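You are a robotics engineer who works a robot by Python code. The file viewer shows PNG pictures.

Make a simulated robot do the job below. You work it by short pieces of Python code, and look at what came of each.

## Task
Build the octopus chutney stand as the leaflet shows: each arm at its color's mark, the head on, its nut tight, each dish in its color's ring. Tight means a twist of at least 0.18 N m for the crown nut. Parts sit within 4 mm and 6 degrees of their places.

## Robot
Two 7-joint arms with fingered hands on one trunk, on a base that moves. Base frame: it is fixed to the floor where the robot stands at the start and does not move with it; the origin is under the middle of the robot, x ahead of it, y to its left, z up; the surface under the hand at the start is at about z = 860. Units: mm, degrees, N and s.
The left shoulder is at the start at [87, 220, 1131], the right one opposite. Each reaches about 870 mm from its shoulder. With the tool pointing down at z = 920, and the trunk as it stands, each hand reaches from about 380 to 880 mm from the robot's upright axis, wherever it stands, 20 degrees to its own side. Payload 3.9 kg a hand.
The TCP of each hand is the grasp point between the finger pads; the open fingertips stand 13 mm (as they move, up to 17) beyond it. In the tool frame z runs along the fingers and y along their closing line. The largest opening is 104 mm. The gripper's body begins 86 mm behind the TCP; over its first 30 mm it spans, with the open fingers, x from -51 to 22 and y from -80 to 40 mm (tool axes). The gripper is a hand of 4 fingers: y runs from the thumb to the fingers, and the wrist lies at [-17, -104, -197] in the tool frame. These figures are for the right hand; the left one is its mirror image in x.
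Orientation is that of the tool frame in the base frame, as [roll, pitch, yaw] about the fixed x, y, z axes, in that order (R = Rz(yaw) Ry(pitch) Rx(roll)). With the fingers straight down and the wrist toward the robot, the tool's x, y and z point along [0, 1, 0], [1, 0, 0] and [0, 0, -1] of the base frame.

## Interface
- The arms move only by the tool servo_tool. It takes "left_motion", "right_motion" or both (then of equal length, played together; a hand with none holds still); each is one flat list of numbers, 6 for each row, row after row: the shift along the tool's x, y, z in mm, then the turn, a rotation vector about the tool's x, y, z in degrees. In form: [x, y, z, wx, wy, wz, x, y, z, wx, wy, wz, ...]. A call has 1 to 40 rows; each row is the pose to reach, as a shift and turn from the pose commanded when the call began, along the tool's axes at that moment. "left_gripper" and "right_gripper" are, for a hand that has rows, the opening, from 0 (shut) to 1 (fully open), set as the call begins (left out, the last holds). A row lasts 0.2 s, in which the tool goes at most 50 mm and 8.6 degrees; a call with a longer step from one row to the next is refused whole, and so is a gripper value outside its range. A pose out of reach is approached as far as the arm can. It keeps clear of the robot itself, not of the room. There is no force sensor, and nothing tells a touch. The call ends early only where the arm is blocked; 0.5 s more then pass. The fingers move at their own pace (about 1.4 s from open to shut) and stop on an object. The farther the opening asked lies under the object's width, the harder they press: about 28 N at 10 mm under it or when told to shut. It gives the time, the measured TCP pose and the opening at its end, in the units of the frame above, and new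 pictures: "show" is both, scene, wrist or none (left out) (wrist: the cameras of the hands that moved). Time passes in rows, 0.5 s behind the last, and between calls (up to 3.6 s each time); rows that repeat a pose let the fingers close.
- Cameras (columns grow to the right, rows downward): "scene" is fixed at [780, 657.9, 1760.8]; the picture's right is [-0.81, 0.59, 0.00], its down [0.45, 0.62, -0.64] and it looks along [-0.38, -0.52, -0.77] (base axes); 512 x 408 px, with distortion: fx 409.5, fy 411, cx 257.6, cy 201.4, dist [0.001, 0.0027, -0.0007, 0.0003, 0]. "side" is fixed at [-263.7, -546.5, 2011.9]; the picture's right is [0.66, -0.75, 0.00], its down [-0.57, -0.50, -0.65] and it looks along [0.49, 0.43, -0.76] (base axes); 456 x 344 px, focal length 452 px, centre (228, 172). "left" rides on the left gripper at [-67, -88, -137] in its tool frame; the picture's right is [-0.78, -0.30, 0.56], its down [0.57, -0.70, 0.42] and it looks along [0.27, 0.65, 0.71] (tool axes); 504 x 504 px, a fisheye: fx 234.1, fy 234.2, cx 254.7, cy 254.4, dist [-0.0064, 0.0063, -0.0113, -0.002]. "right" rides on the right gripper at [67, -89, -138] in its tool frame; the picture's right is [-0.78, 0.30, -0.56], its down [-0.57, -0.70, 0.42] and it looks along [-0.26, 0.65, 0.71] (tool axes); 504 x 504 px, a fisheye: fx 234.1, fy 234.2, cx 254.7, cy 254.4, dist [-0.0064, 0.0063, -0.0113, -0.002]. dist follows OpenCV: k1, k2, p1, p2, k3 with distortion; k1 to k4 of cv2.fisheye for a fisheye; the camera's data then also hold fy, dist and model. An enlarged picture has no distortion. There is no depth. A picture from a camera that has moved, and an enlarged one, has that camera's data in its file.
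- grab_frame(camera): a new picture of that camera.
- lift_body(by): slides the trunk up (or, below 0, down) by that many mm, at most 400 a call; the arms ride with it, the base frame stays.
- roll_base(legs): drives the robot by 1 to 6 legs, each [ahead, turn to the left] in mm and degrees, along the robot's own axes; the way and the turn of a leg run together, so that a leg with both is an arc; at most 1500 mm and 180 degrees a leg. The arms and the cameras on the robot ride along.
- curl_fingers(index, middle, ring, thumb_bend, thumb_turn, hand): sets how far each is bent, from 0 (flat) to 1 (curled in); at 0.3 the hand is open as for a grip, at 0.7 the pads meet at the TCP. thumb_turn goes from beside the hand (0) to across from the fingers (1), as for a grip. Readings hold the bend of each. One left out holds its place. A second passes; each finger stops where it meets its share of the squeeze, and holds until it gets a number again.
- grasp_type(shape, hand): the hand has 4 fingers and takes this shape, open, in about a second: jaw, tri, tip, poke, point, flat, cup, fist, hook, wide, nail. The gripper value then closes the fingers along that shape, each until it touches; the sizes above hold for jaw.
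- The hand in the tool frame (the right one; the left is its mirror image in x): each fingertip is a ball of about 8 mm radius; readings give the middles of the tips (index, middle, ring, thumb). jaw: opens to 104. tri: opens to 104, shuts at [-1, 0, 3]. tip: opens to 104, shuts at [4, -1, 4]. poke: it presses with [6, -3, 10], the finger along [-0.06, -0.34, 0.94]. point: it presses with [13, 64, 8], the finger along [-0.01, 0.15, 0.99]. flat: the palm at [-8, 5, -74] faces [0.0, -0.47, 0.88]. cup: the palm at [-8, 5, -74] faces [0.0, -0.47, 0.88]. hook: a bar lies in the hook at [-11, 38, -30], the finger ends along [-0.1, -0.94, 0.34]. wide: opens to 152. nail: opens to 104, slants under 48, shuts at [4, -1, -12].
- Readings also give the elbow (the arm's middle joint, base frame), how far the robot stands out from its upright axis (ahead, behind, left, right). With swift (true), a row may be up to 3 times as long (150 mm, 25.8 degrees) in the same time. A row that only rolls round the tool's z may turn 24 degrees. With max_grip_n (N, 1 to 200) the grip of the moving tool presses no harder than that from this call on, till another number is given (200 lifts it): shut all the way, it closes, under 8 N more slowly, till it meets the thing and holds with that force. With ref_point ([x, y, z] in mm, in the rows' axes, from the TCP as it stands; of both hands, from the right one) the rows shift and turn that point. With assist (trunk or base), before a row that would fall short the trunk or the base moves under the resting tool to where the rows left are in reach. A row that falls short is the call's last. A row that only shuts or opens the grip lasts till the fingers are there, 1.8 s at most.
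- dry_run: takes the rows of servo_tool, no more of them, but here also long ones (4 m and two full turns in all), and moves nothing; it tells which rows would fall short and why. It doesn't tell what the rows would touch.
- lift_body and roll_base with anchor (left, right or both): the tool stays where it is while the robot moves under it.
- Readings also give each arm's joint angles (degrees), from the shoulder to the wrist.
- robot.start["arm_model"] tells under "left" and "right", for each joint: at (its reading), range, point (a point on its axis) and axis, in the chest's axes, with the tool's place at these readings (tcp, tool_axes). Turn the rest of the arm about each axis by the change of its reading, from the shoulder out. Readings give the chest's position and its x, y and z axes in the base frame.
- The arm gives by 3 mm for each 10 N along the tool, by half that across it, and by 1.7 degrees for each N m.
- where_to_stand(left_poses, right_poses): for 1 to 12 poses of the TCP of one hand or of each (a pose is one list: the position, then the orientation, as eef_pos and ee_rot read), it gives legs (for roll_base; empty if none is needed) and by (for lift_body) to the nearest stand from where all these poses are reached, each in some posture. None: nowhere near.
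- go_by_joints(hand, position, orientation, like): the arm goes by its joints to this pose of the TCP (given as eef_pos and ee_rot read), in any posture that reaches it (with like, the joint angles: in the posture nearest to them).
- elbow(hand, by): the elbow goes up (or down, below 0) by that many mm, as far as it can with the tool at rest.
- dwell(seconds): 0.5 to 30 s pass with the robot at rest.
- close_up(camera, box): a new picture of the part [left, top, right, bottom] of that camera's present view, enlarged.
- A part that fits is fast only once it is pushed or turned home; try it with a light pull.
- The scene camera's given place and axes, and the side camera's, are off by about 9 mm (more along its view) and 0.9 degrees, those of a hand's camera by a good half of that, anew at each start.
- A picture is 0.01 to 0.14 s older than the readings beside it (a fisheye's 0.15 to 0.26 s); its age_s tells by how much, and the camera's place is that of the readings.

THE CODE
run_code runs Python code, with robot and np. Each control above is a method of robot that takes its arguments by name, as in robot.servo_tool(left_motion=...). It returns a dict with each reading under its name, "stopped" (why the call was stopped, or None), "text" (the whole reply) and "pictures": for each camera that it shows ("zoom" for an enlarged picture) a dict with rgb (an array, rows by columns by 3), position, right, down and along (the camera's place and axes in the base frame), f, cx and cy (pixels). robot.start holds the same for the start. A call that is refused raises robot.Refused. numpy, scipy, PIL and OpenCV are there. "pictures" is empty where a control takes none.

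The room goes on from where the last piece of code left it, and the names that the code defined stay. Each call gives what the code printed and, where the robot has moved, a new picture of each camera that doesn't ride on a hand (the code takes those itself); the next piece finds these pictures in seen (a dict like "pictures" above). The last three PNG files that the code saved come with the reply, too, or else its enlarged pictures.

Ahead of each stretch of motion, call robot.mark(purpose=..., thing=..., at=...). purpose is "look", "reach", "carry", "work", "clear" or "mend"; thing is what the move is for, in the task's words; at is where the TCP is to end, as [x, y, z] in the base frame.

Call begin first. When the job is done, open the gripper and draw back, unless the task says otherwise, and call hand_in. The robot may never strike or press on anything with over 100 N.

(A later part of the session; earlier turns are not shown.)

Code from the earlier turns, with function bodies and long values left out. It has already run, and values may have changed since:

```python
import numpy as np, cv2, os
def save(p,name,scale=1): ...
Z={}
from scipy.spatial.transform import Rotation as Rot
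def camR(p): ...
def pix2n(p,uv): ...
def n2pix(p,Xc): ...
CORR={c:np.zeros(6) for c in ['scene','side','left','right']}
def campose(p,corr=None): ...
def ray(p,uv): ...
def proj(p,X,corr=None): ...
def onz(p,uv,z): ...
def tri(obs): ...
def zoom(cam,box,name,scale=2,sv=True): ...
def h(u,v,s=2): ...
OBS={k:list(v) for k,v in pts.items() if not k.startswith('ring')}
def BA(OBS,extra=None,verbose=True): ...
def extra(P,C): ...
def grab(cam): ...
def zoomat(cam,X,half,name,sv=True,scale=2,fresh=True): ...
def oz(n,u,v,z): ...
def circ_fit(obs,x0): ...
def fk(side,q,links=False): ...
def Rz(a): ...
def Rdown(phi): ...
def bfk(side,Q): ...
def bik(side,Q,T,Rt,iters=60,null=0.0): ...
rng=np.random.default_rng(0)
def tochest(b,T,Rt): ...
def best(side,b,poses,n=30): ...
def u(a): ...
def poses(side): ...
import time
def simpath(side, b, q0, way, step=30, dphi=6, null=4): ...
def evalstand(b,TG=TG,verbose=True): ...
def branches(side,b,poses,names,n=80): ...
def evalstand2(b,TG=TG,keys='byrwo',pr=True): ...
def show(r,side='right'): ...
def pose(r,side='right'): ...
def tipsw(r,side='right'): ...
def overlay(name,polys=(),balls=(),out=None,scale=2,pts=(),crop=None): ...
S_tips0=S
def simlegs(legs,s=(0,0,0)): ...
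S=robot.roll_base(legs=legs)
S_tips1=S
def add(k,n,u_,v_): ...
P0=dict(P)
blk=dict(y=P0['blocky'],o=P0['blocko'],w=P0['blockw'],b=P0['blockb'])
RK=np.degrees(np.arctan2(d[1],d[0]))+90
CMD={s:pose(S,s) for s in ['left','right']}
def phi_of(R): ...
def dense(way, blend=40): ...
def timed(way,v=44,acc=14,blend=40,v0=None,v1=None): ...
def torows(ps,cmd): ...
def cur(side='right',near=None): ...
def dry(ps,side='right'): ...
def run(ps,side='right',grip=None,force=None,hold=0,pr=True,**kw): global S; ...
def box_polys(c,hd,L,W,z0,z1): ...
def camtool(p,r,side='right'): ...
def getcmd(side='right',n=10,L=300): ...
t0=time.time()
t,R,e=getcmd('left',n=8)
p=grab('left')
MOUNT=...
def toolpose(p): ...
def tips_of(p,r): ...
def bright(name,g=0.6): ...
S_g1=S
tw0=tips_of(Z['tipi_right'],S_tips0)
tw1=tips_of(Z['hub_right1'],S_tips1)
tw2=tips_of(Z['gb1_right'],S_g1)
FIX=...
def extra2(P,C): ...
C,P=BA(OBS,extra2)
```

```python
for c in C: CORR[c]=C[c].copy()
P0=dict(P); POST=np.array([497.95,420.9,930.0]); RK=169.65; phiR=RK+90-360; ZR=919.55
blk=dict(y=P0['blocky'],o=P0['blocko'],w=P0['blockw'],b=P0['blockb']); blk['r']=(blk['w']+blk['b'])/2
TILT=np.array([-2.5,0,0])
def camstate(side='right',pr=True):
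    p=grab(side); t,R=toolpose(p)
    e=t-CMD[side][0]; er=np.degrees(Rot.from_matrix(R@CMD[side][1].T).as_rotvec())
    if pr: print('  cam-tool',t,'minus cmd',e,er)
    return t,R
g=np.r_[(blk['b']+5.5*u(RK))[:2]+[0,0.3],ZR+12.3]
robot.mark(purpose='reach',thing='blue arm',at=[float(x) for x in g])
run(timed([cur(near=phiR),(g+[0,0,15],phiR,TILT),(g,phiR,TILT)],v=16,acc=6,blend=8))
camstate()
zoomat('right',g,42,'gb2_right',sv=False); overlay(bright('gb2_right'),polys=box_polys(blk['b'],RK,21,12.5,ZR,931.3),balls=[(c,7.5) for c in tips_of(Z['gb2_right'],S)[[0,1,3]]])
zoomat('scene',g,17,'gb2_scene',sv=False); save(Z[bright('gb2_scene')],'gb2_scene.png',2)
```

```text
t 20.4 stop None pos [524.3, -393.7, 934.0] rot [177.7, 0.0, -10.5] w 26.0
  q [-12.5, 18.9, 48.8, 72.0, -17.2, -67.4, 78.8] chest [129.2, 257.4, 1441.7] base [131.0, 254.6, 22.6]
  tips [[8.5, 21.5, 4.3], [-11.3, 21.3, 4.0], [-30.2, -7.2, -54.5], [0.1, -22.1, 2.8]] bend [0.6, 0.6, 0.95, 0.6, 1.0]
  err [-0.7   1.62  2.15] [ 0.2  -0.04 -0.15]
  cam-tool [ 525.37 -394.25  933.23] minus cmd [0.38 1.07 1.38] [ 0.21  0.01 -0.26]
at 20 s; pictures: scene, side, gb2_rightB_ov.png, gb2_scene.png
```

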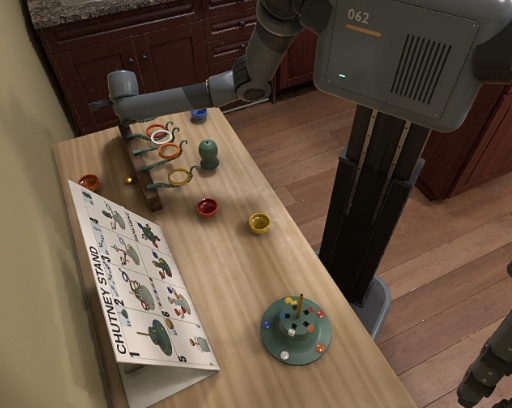

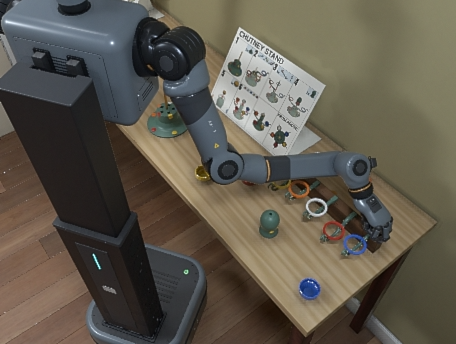

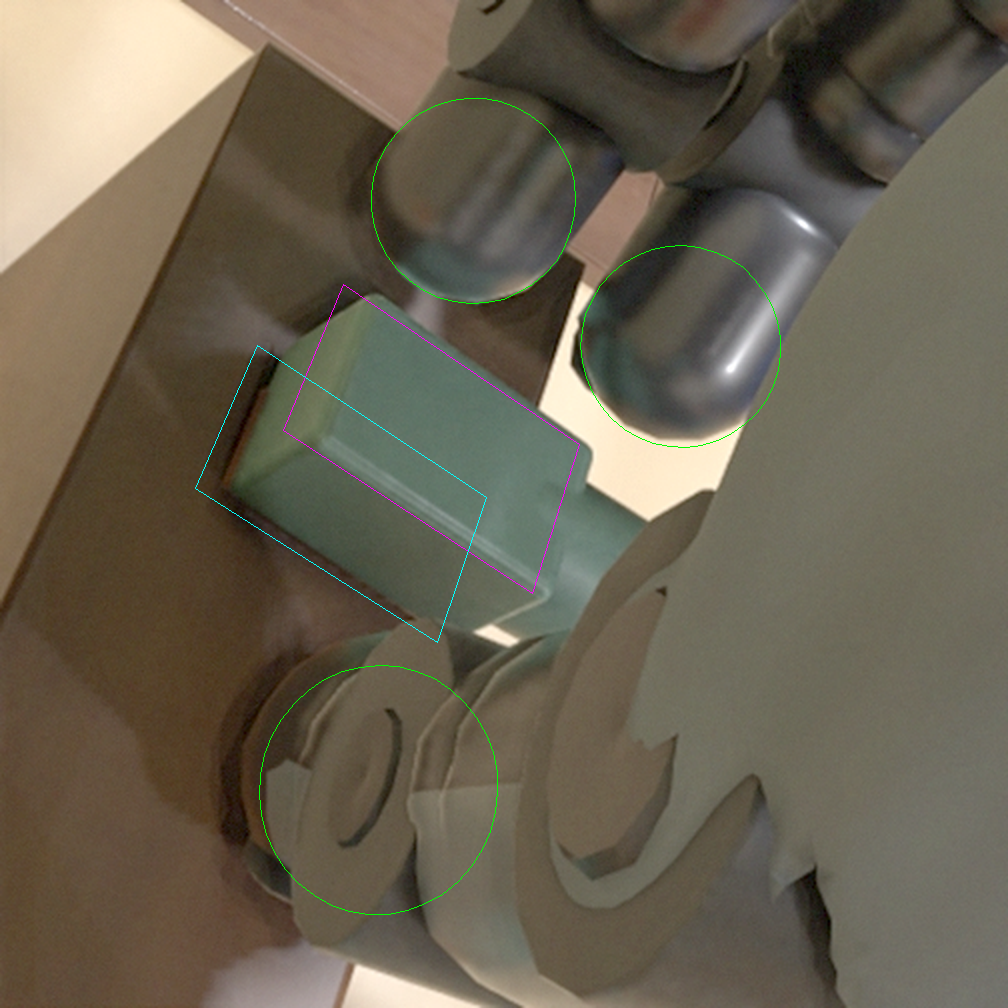

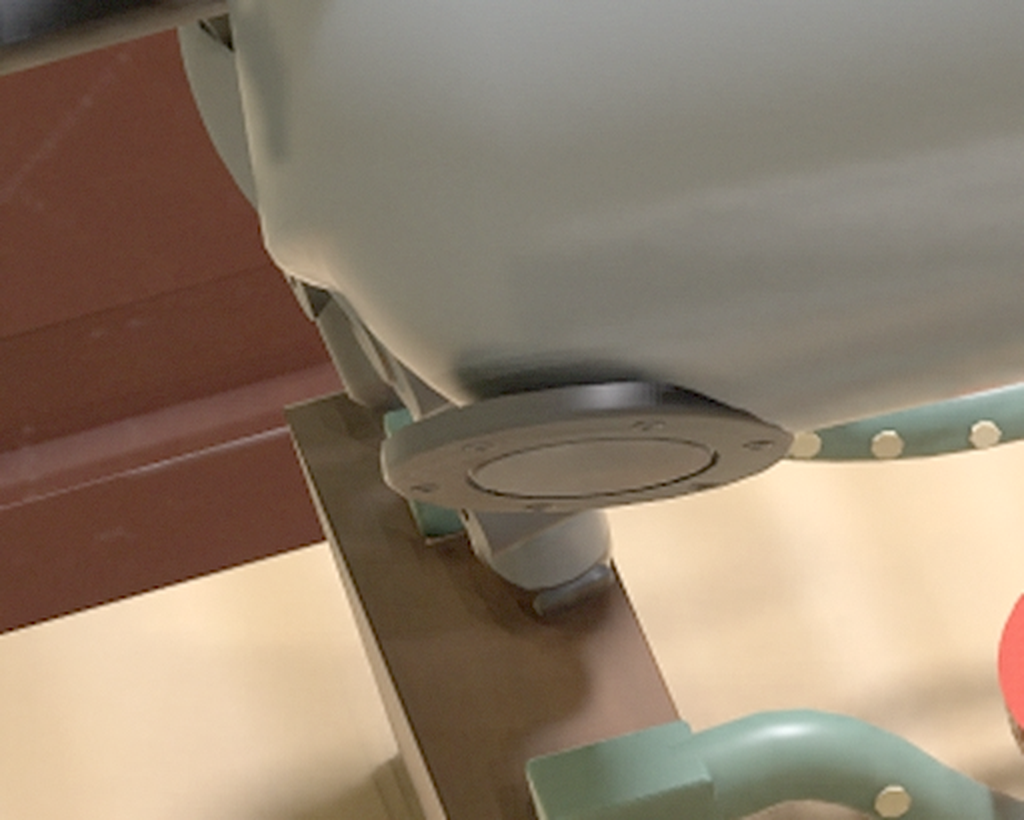

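```python
def withcmd(name,cmd=None,new=None):
    p=dict(Z[name]); t,R=cmd or CMD[p['cam']]; m,Rm=MOUNT[p['cam']]; Rc=R@Rm
    p.update(position=t+R@m,right=Rc[:,0],down=Rc[:,1],along=Rc[:,2]); Z[new or name+'C']=p; return new or name+'C'
cmd_g1=(np.array([524.64,-395.89,966.89]),Rot.from_euler('xyz',[179.86,0.03,-10.18],degrees=True).as_matrix())
withcmd('gb1_right',cmd_g1); withcmd('gb2_right')
for n,uvs in [('gb1_right',[(410,107),(689,296)]),('gb2_right',[(267,43),(586,264)])]:
    for s in ['','C']:
        print(n+s,[((proj(Z[n+s],P0[k])[0]-h(*uv))*2).round(1) for k,uv in zip(['rackC','rackD'],uvs)])
print(S['trunk travel left (down, up)'],S_g1['trunk travel left (down, up)'])
```

```text
gb1_right [array([-0.7, -0.8]), array([ 0.9, -0.5])]
gb1_rightC [array([ 0.4, -6.4]), array([ 2.2, -6.5])]
gb2_right [array([-14. ,  -4.7]), array([-16. ,  -3.1])]
gb2_rightC [array([-10.7,  -2.5]), array([-10.7,   2. ])]
[-893.0, 47.0] [-893.0, 47.0]
at 20 s; pictures: none, as the robot has not moved
```

```python
robot.mark(purpose='reach',thing='blue arm',at=[float(x) for x in g])
run([CMD['right']],grip=0,force=16)
camstate()
zoomat('right',g,42,'gb3_right',sv=False); overlay(bright('gb3_right'),balls=[(c,7.5) for c in tips_of(Z['gb3_right'],S)[[0,1,3]]])
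zoomat('side',g+35*u(RK),28,'gb3_side')
```

```text
t 22.1 stop None pos [525.3, -395.0, 932.7] rot [177.7, 0.0, -10.5] w 9.7
  q [-12.6, 18.9, 48.8, 72.0, -17.1, -67.4, 78.8] chest [129.6, 257.3, 1441.6] base [131.0, 254.6, 22.7]
  tips [[7.9, 13.0, 2.4], [-11.3, 11.8, 4.2], [-29.8, -6.6, -57.6], [-0.1, -11.0, 2.5]] bend [0.66, 0.67, 0.98, 0.67, 1.0]
  err [0.3  0.32 0.85] [ 0.2  -0.04 -0.15]
  cam-tool [ 525.56 -393.7   931.99] minus cmd [0.56 1.62 0.14] [ 0.25 -0.04 -0.3 ]
at 22 s; pictures: scene, side, gb3_rightB_ov.png, gb3_side.png
```

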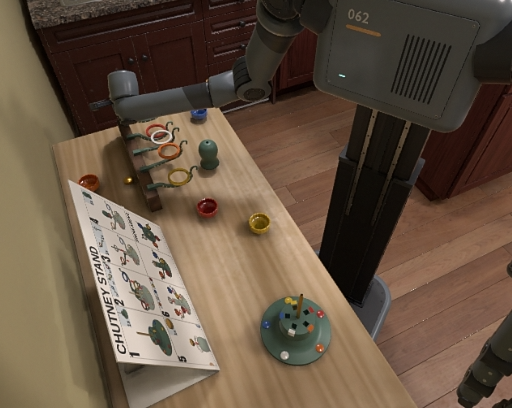

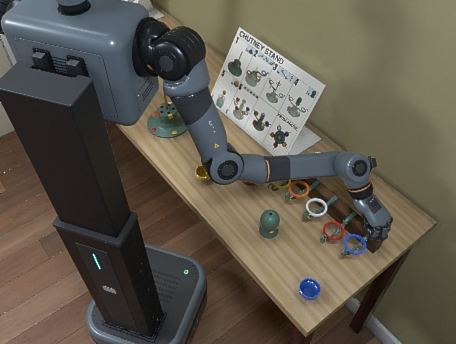

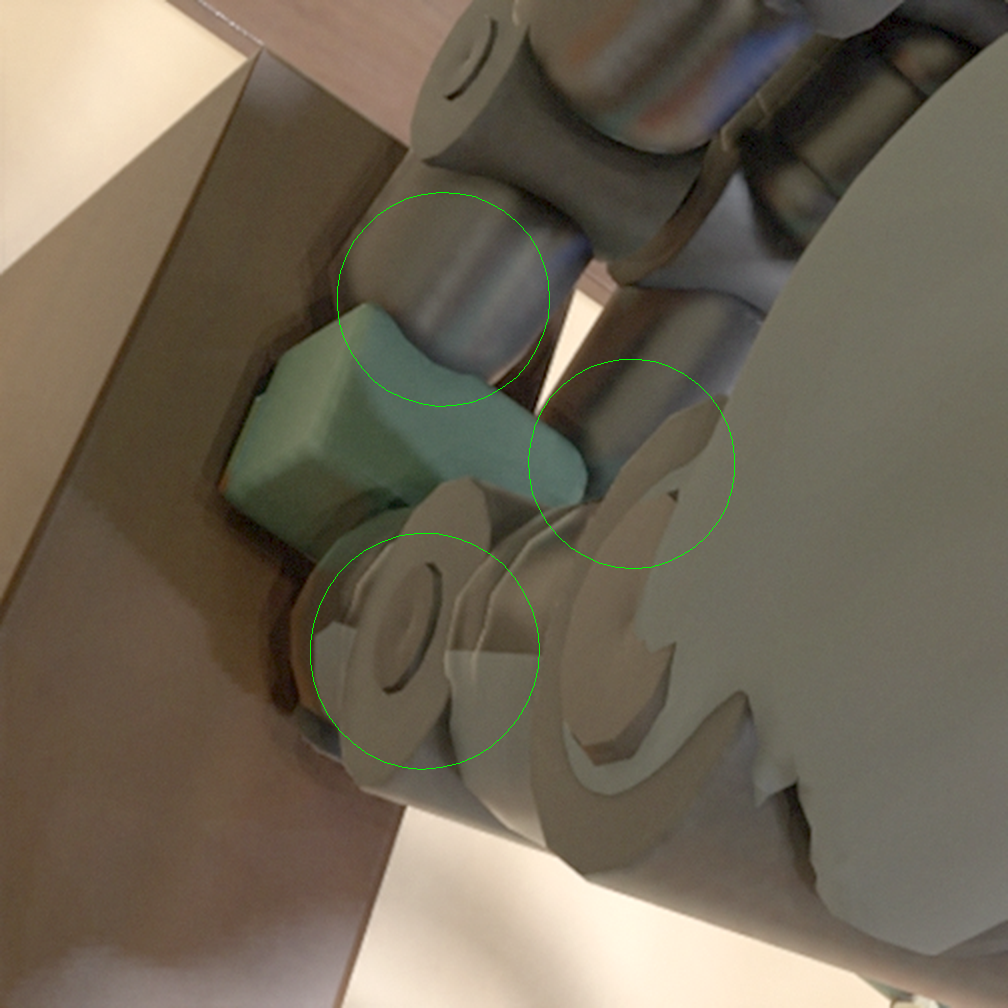

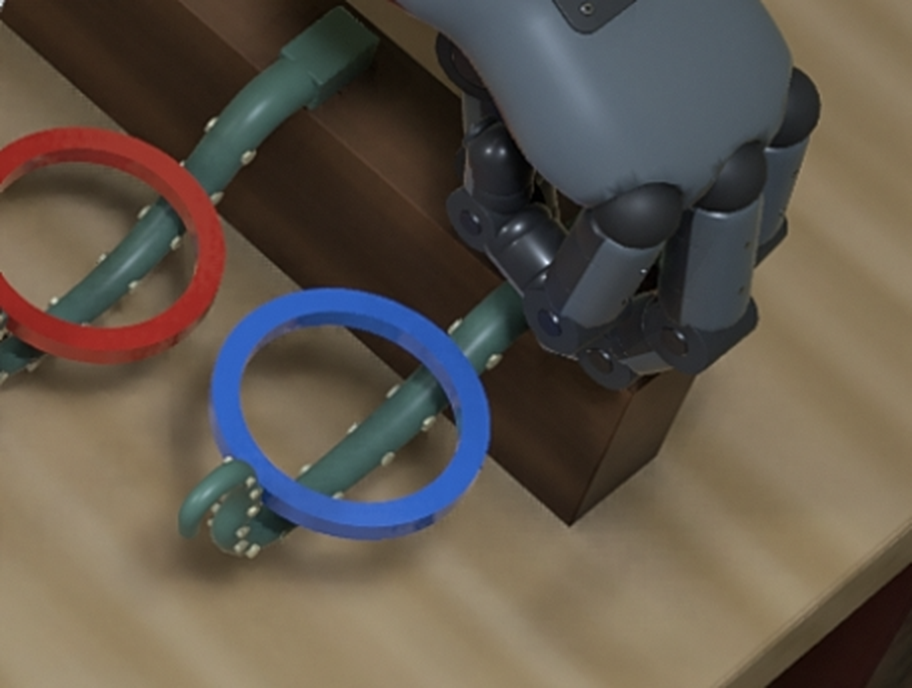

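```python
t=POST+33*u(-42.5)+[0,0,13]
robot.mark(purpose='carry',thing='blue arm',at=[float(x) for x in t])
run(timed([cur(near=phiR),(g+[0,0,45],phiR,TILT)],v=10,acc=4))
tt,RR=camstate()
zoomat('right',tt+[0,0,-8],46,'gb4_right',sv=False); save(Z[bright('gb4_right')],'gb4_right.png',2)
zoomat('side',tt+35*u(RK),30,'gb4_side')
zoomat('scene',tt+30*u(RK)+[0,0,-15],24,'gb4_scene')
```

```text
t 24.0 stop None pos [523.1, -396.3, 976.4] rot [177.6, 0.0, -10.4] w 8.0
  q [-14.6, 19.0, 49.8, 80.5, -14.8, -74.0, 75.4] chest [129.2, 256.0, 1440.7] base [131.0, 254.6, 22.7]
  tips [[7.9, 13.0, 2.4], [-11.3, 11.8, 4.2], [-30.5, -3.9, -65.1], [-1.7, -11.5, 2.6]] bend [0.66, 0.66, 1.0, 0.68, 1.0]
  err [-1.9  -0.98 -0.45] [ 0.1  -0.02 -0.05]
  cam-tool [ 523.52 -395.23  975.9 ] minus cmd [-1.48  0.09 -0.95] [ 0.19 -0.03 -0.37]
at 24 s; pictures: scene, side, gb4_right.png, gb4_side.png, gb4_scene.png
```

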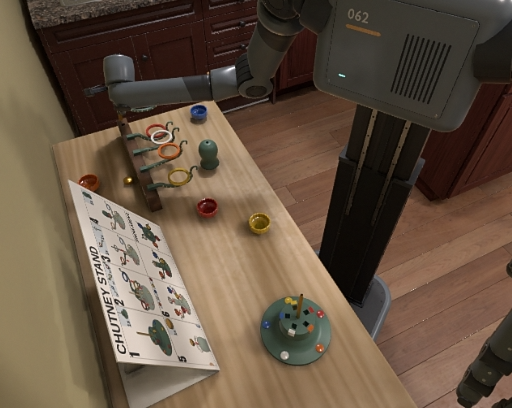

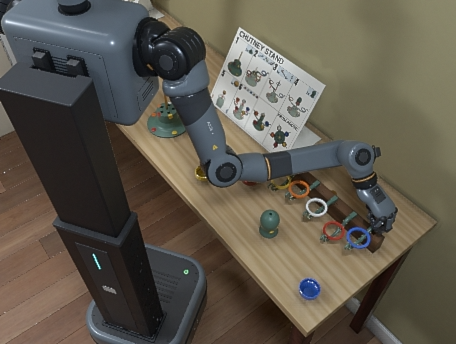

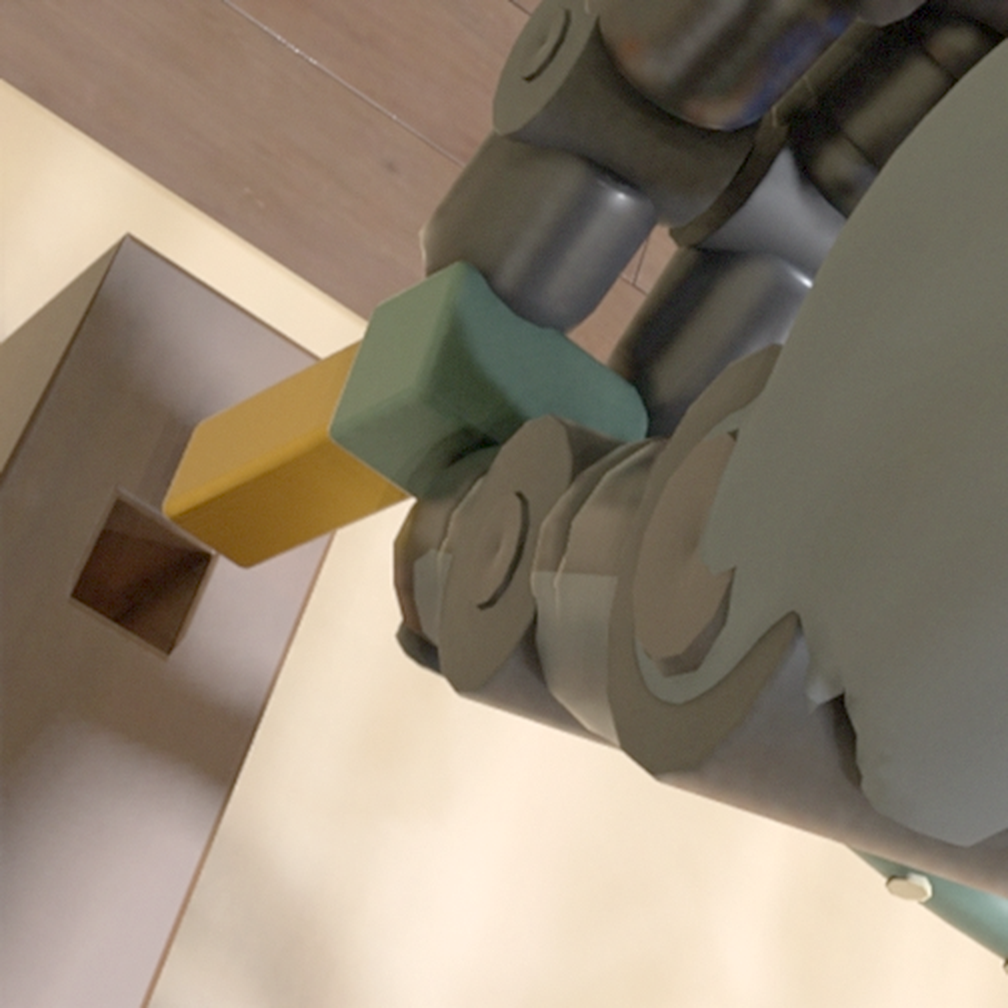

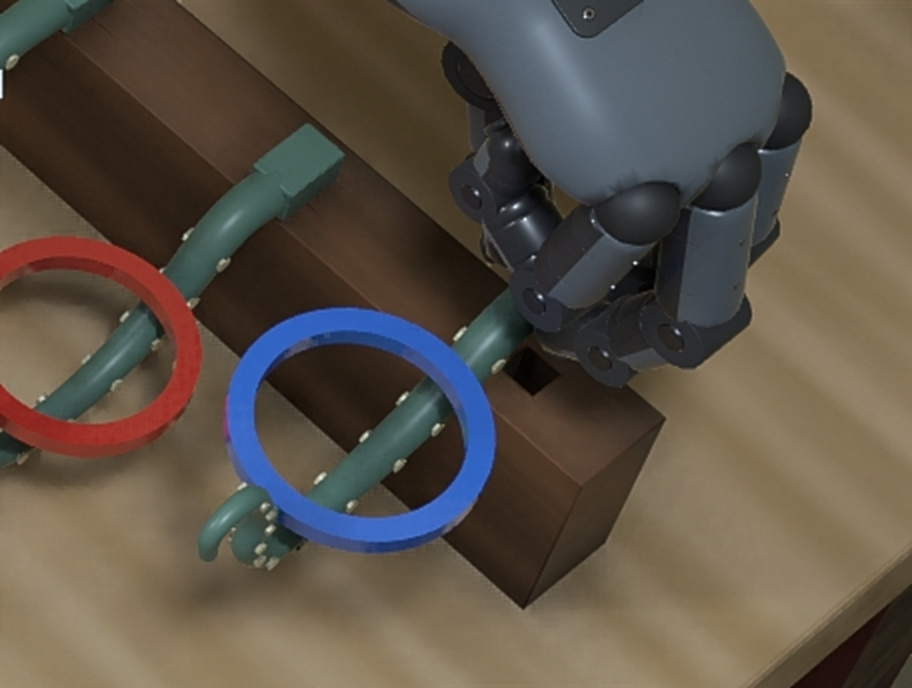

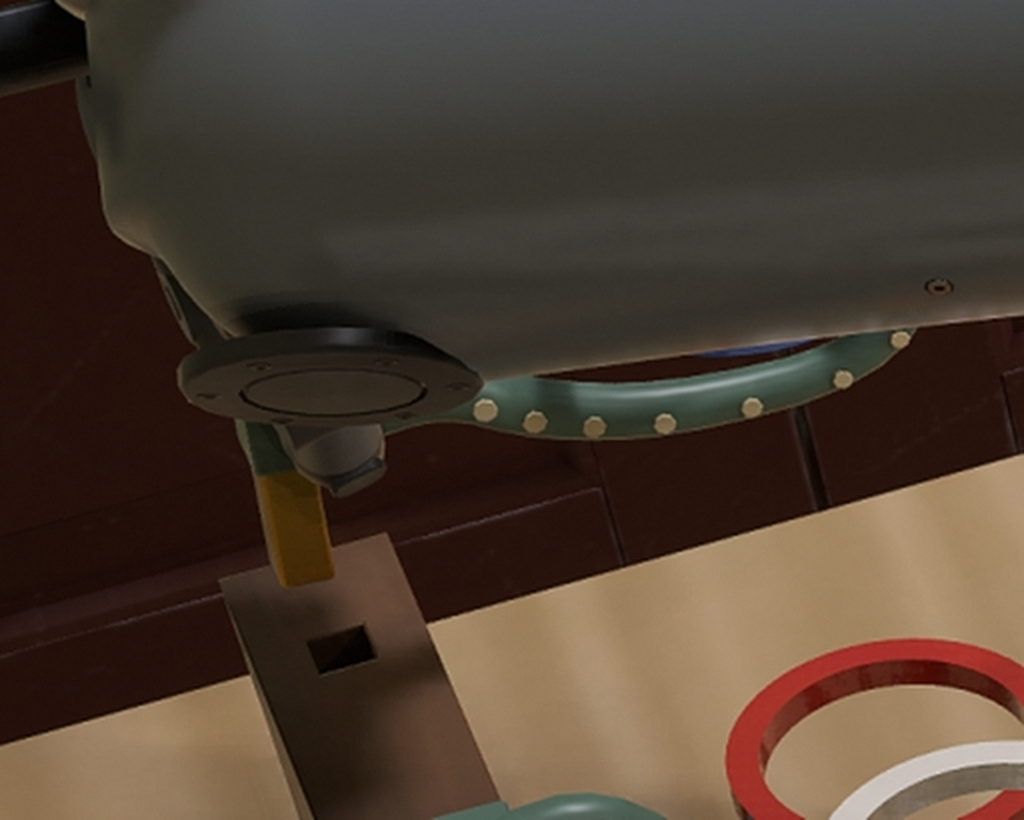

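```python
X,e=tri([(Z['gb4_right'],h(243,566)),(Z['gb4_scene'],h(333,577))]); print(X,e,RR.T@(X-tt))
X,e=tri([(Z['gb4_right'],h(165,512)),(Z['gb4_scene'],h(285,586))]); print(X,e,RR.T@(X-tt))
X,e=tri([(Z['gb4_right'],h(332,432)),(Z['gb4_scene'],h(259,474))]); print(X,e,RR.T@(X-tt))
OUT=dict(b=-42.45,y=-114.45,r=173.55,o=101.55,w=29.55)
ph=OUT['b']+90
t=POST+34*u(OUT['b'])+[0,0,53]
way=[cur(near=phiR),(np.r_[g[:2],1050],phiR,TILT),(np.r_[(POST+60*u(OUT['b']))[:2]+[0,-50],1050],ph,TILT),(t+[0,0,25]+5*u(OUT['b']),ph,TILT),(t,ph,TILT)]
ps=timed(way,v=42,acc=10,blend=[0,45,70,20,0]); r=dry(ps)
if r.get('every row is in reach') is not None or 'every row' in r['text']:
    robot.mark(purpose='carry',thing='blue arm',at=[float(x) for x in POST+34*u(OUT['b'])+[0,0,13]])
    run(ps); tt,RR=camstate()
    H=POST+22*u(OUT['b'])
    zoomat('right',H+[0,0,12],52,'ib1_right',sv=False); save(Z[bright('ib1_right')],'ib1_right.png',2)
    zoomat('scene',H+[0,0,12],28,'ib1_scene')
    zoomat('left',H+[0,0,12],30,'ib1_left')
```

```text
[ 532.79 -392.76  939.85] [1.17, 1.17] [ 8.66 -5.59 35.85]
[ 541.16 -394.26  940.79] [1.24, 1.24] [17.16 -5.63 34.91]
[ 539.87 -392.49  967.02] [1.15, 1.15] [15.57 -6.08  8.63]
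27 every row is in reach
right fingertips at the last pose, as now bent (base frame): [[526.0, 413.0, 981.0], [540.0, 399.0, 980.0], [541.0, 373.0, 1048.0], [517.0, 389.0, 980.0]]
t 29.8 stop None pos [525.6, 398.2, 983.5] rot [177.6, 0.1, 137.8] w 8.9
  q [-6.5, 20.1, -48.3, 113.4, -9.5, -58.6, 28.9] chest [129.1, 256.4, 1441.0] base [131.0, 254.6, 22.6]
  tips [[7.9, 13.0, 2.4], [-11.1, 11.1, 3.4], [-30.5, -3.9, -65.1], [0.7, -10.1, 2.0]] bend [0.66, 0.68, 1.0, 0.68, 1.0]
  err [2.56 0.25 0.5 ] [-0.14 -0.01  0.25]
  cam-tool [525.81 397.38 982.76] minus cmd [ 2.78 -0.57 -0.24] [-0.11 -0.05  0.02]
at 30 s; pictures: scene, side, ib1_right.png, ib1_scene.png, ib1_left.png
```

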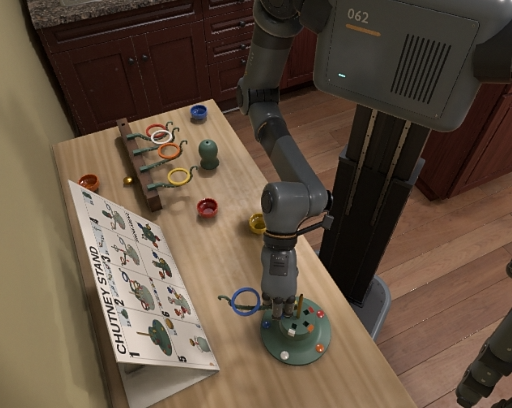

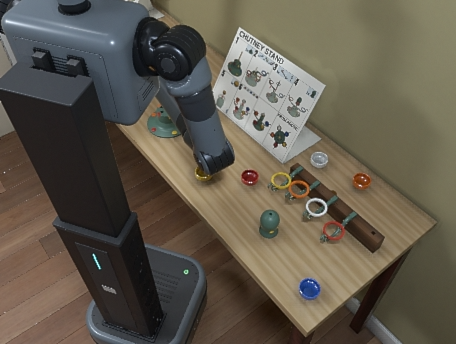

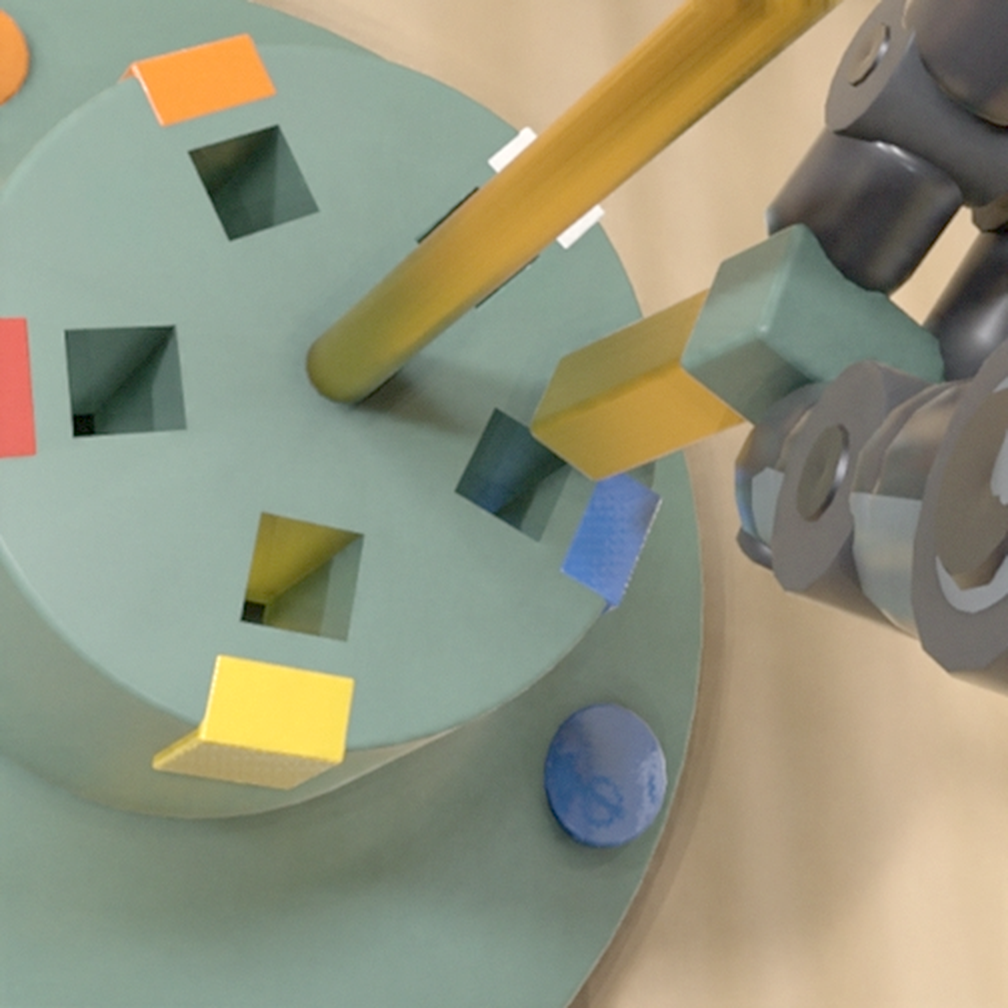

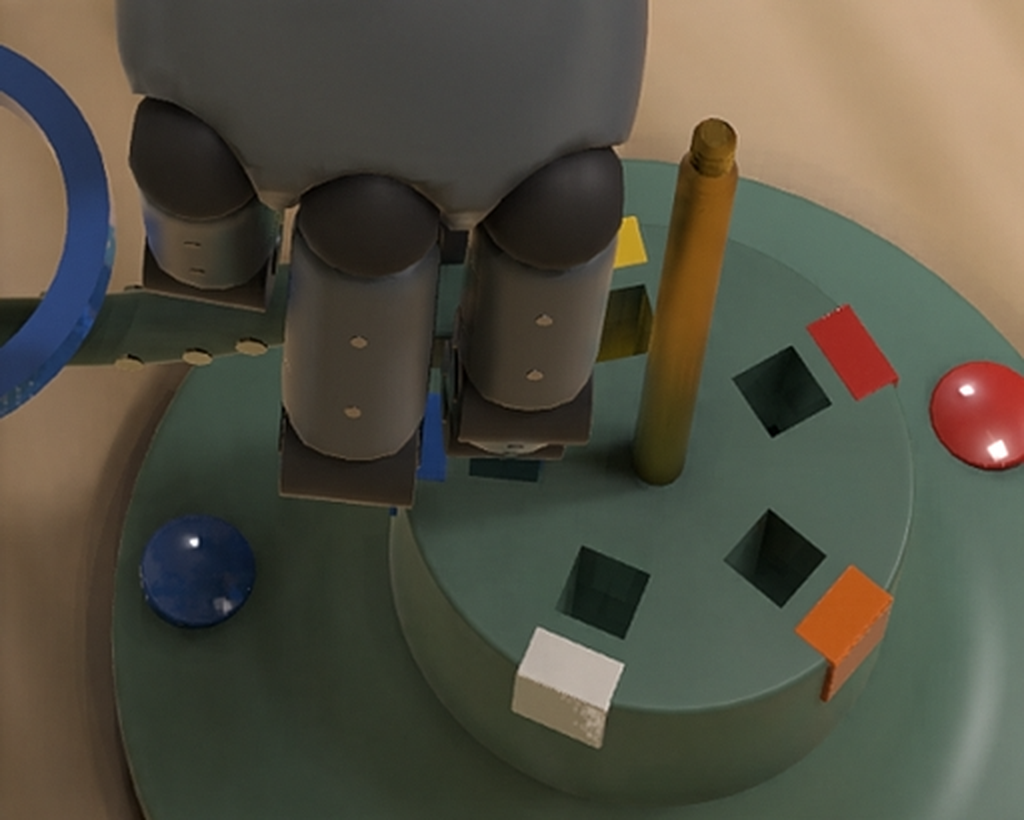

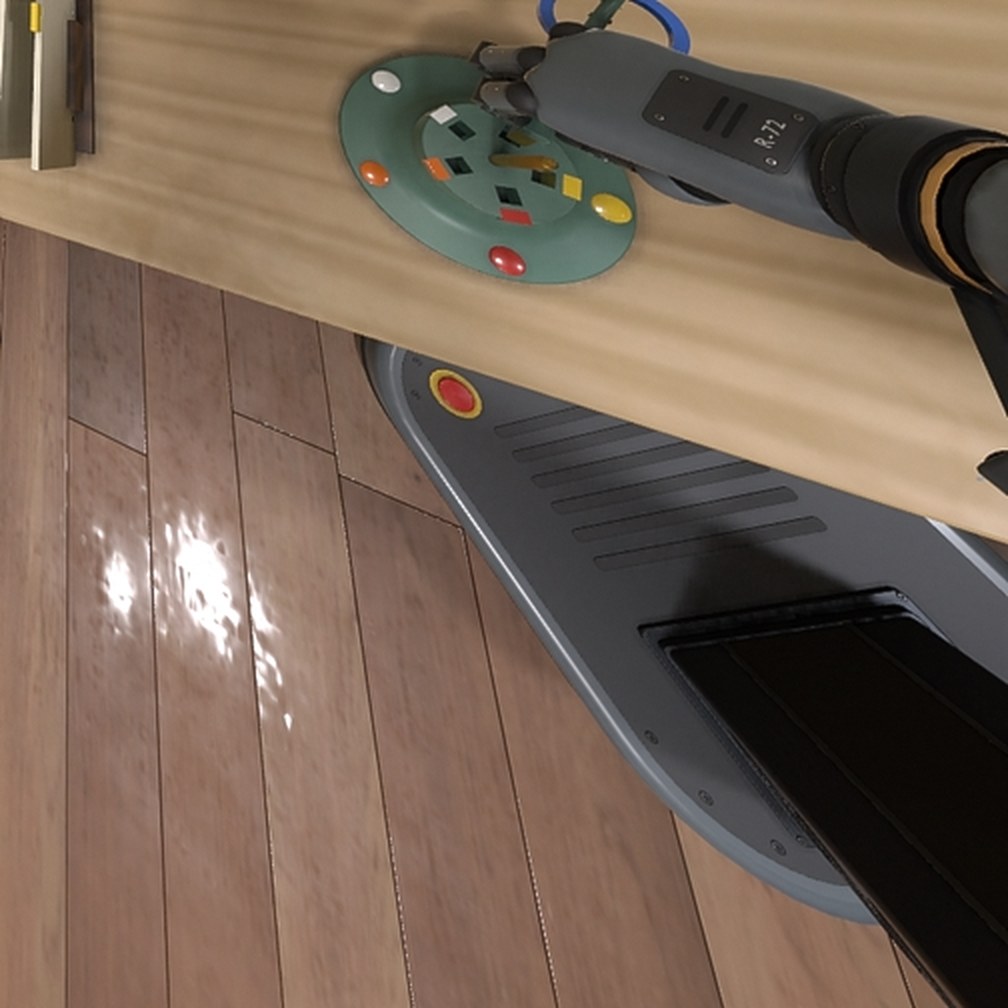

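```python
S_ib1=S
zoomat('left',H+[0,0,22],11,'ib1_left'); print(Z['ib1_left']['f'])
ringc=tt+73*u(OUT['b'])+[0,0,10]
zoomat('scene',ringc,28,'ib1r_scene')
p=grab('right'); save(p,'ib1_full.png',2)
t_,R_,e=getcmd(n=8); print(t_-CMD['right'][0],np.degrees(Rot.from_matrix(R_@CMD['right'][1].T).as_rotvec()))
```

```text
1518.4
[0.01 0.09 0.2 ] [ 0.01 -0.02 -0.01]
at 30 s; pictures: scene, side, ib1_left.png, ib1r_scene.png, ib1_full.png
```

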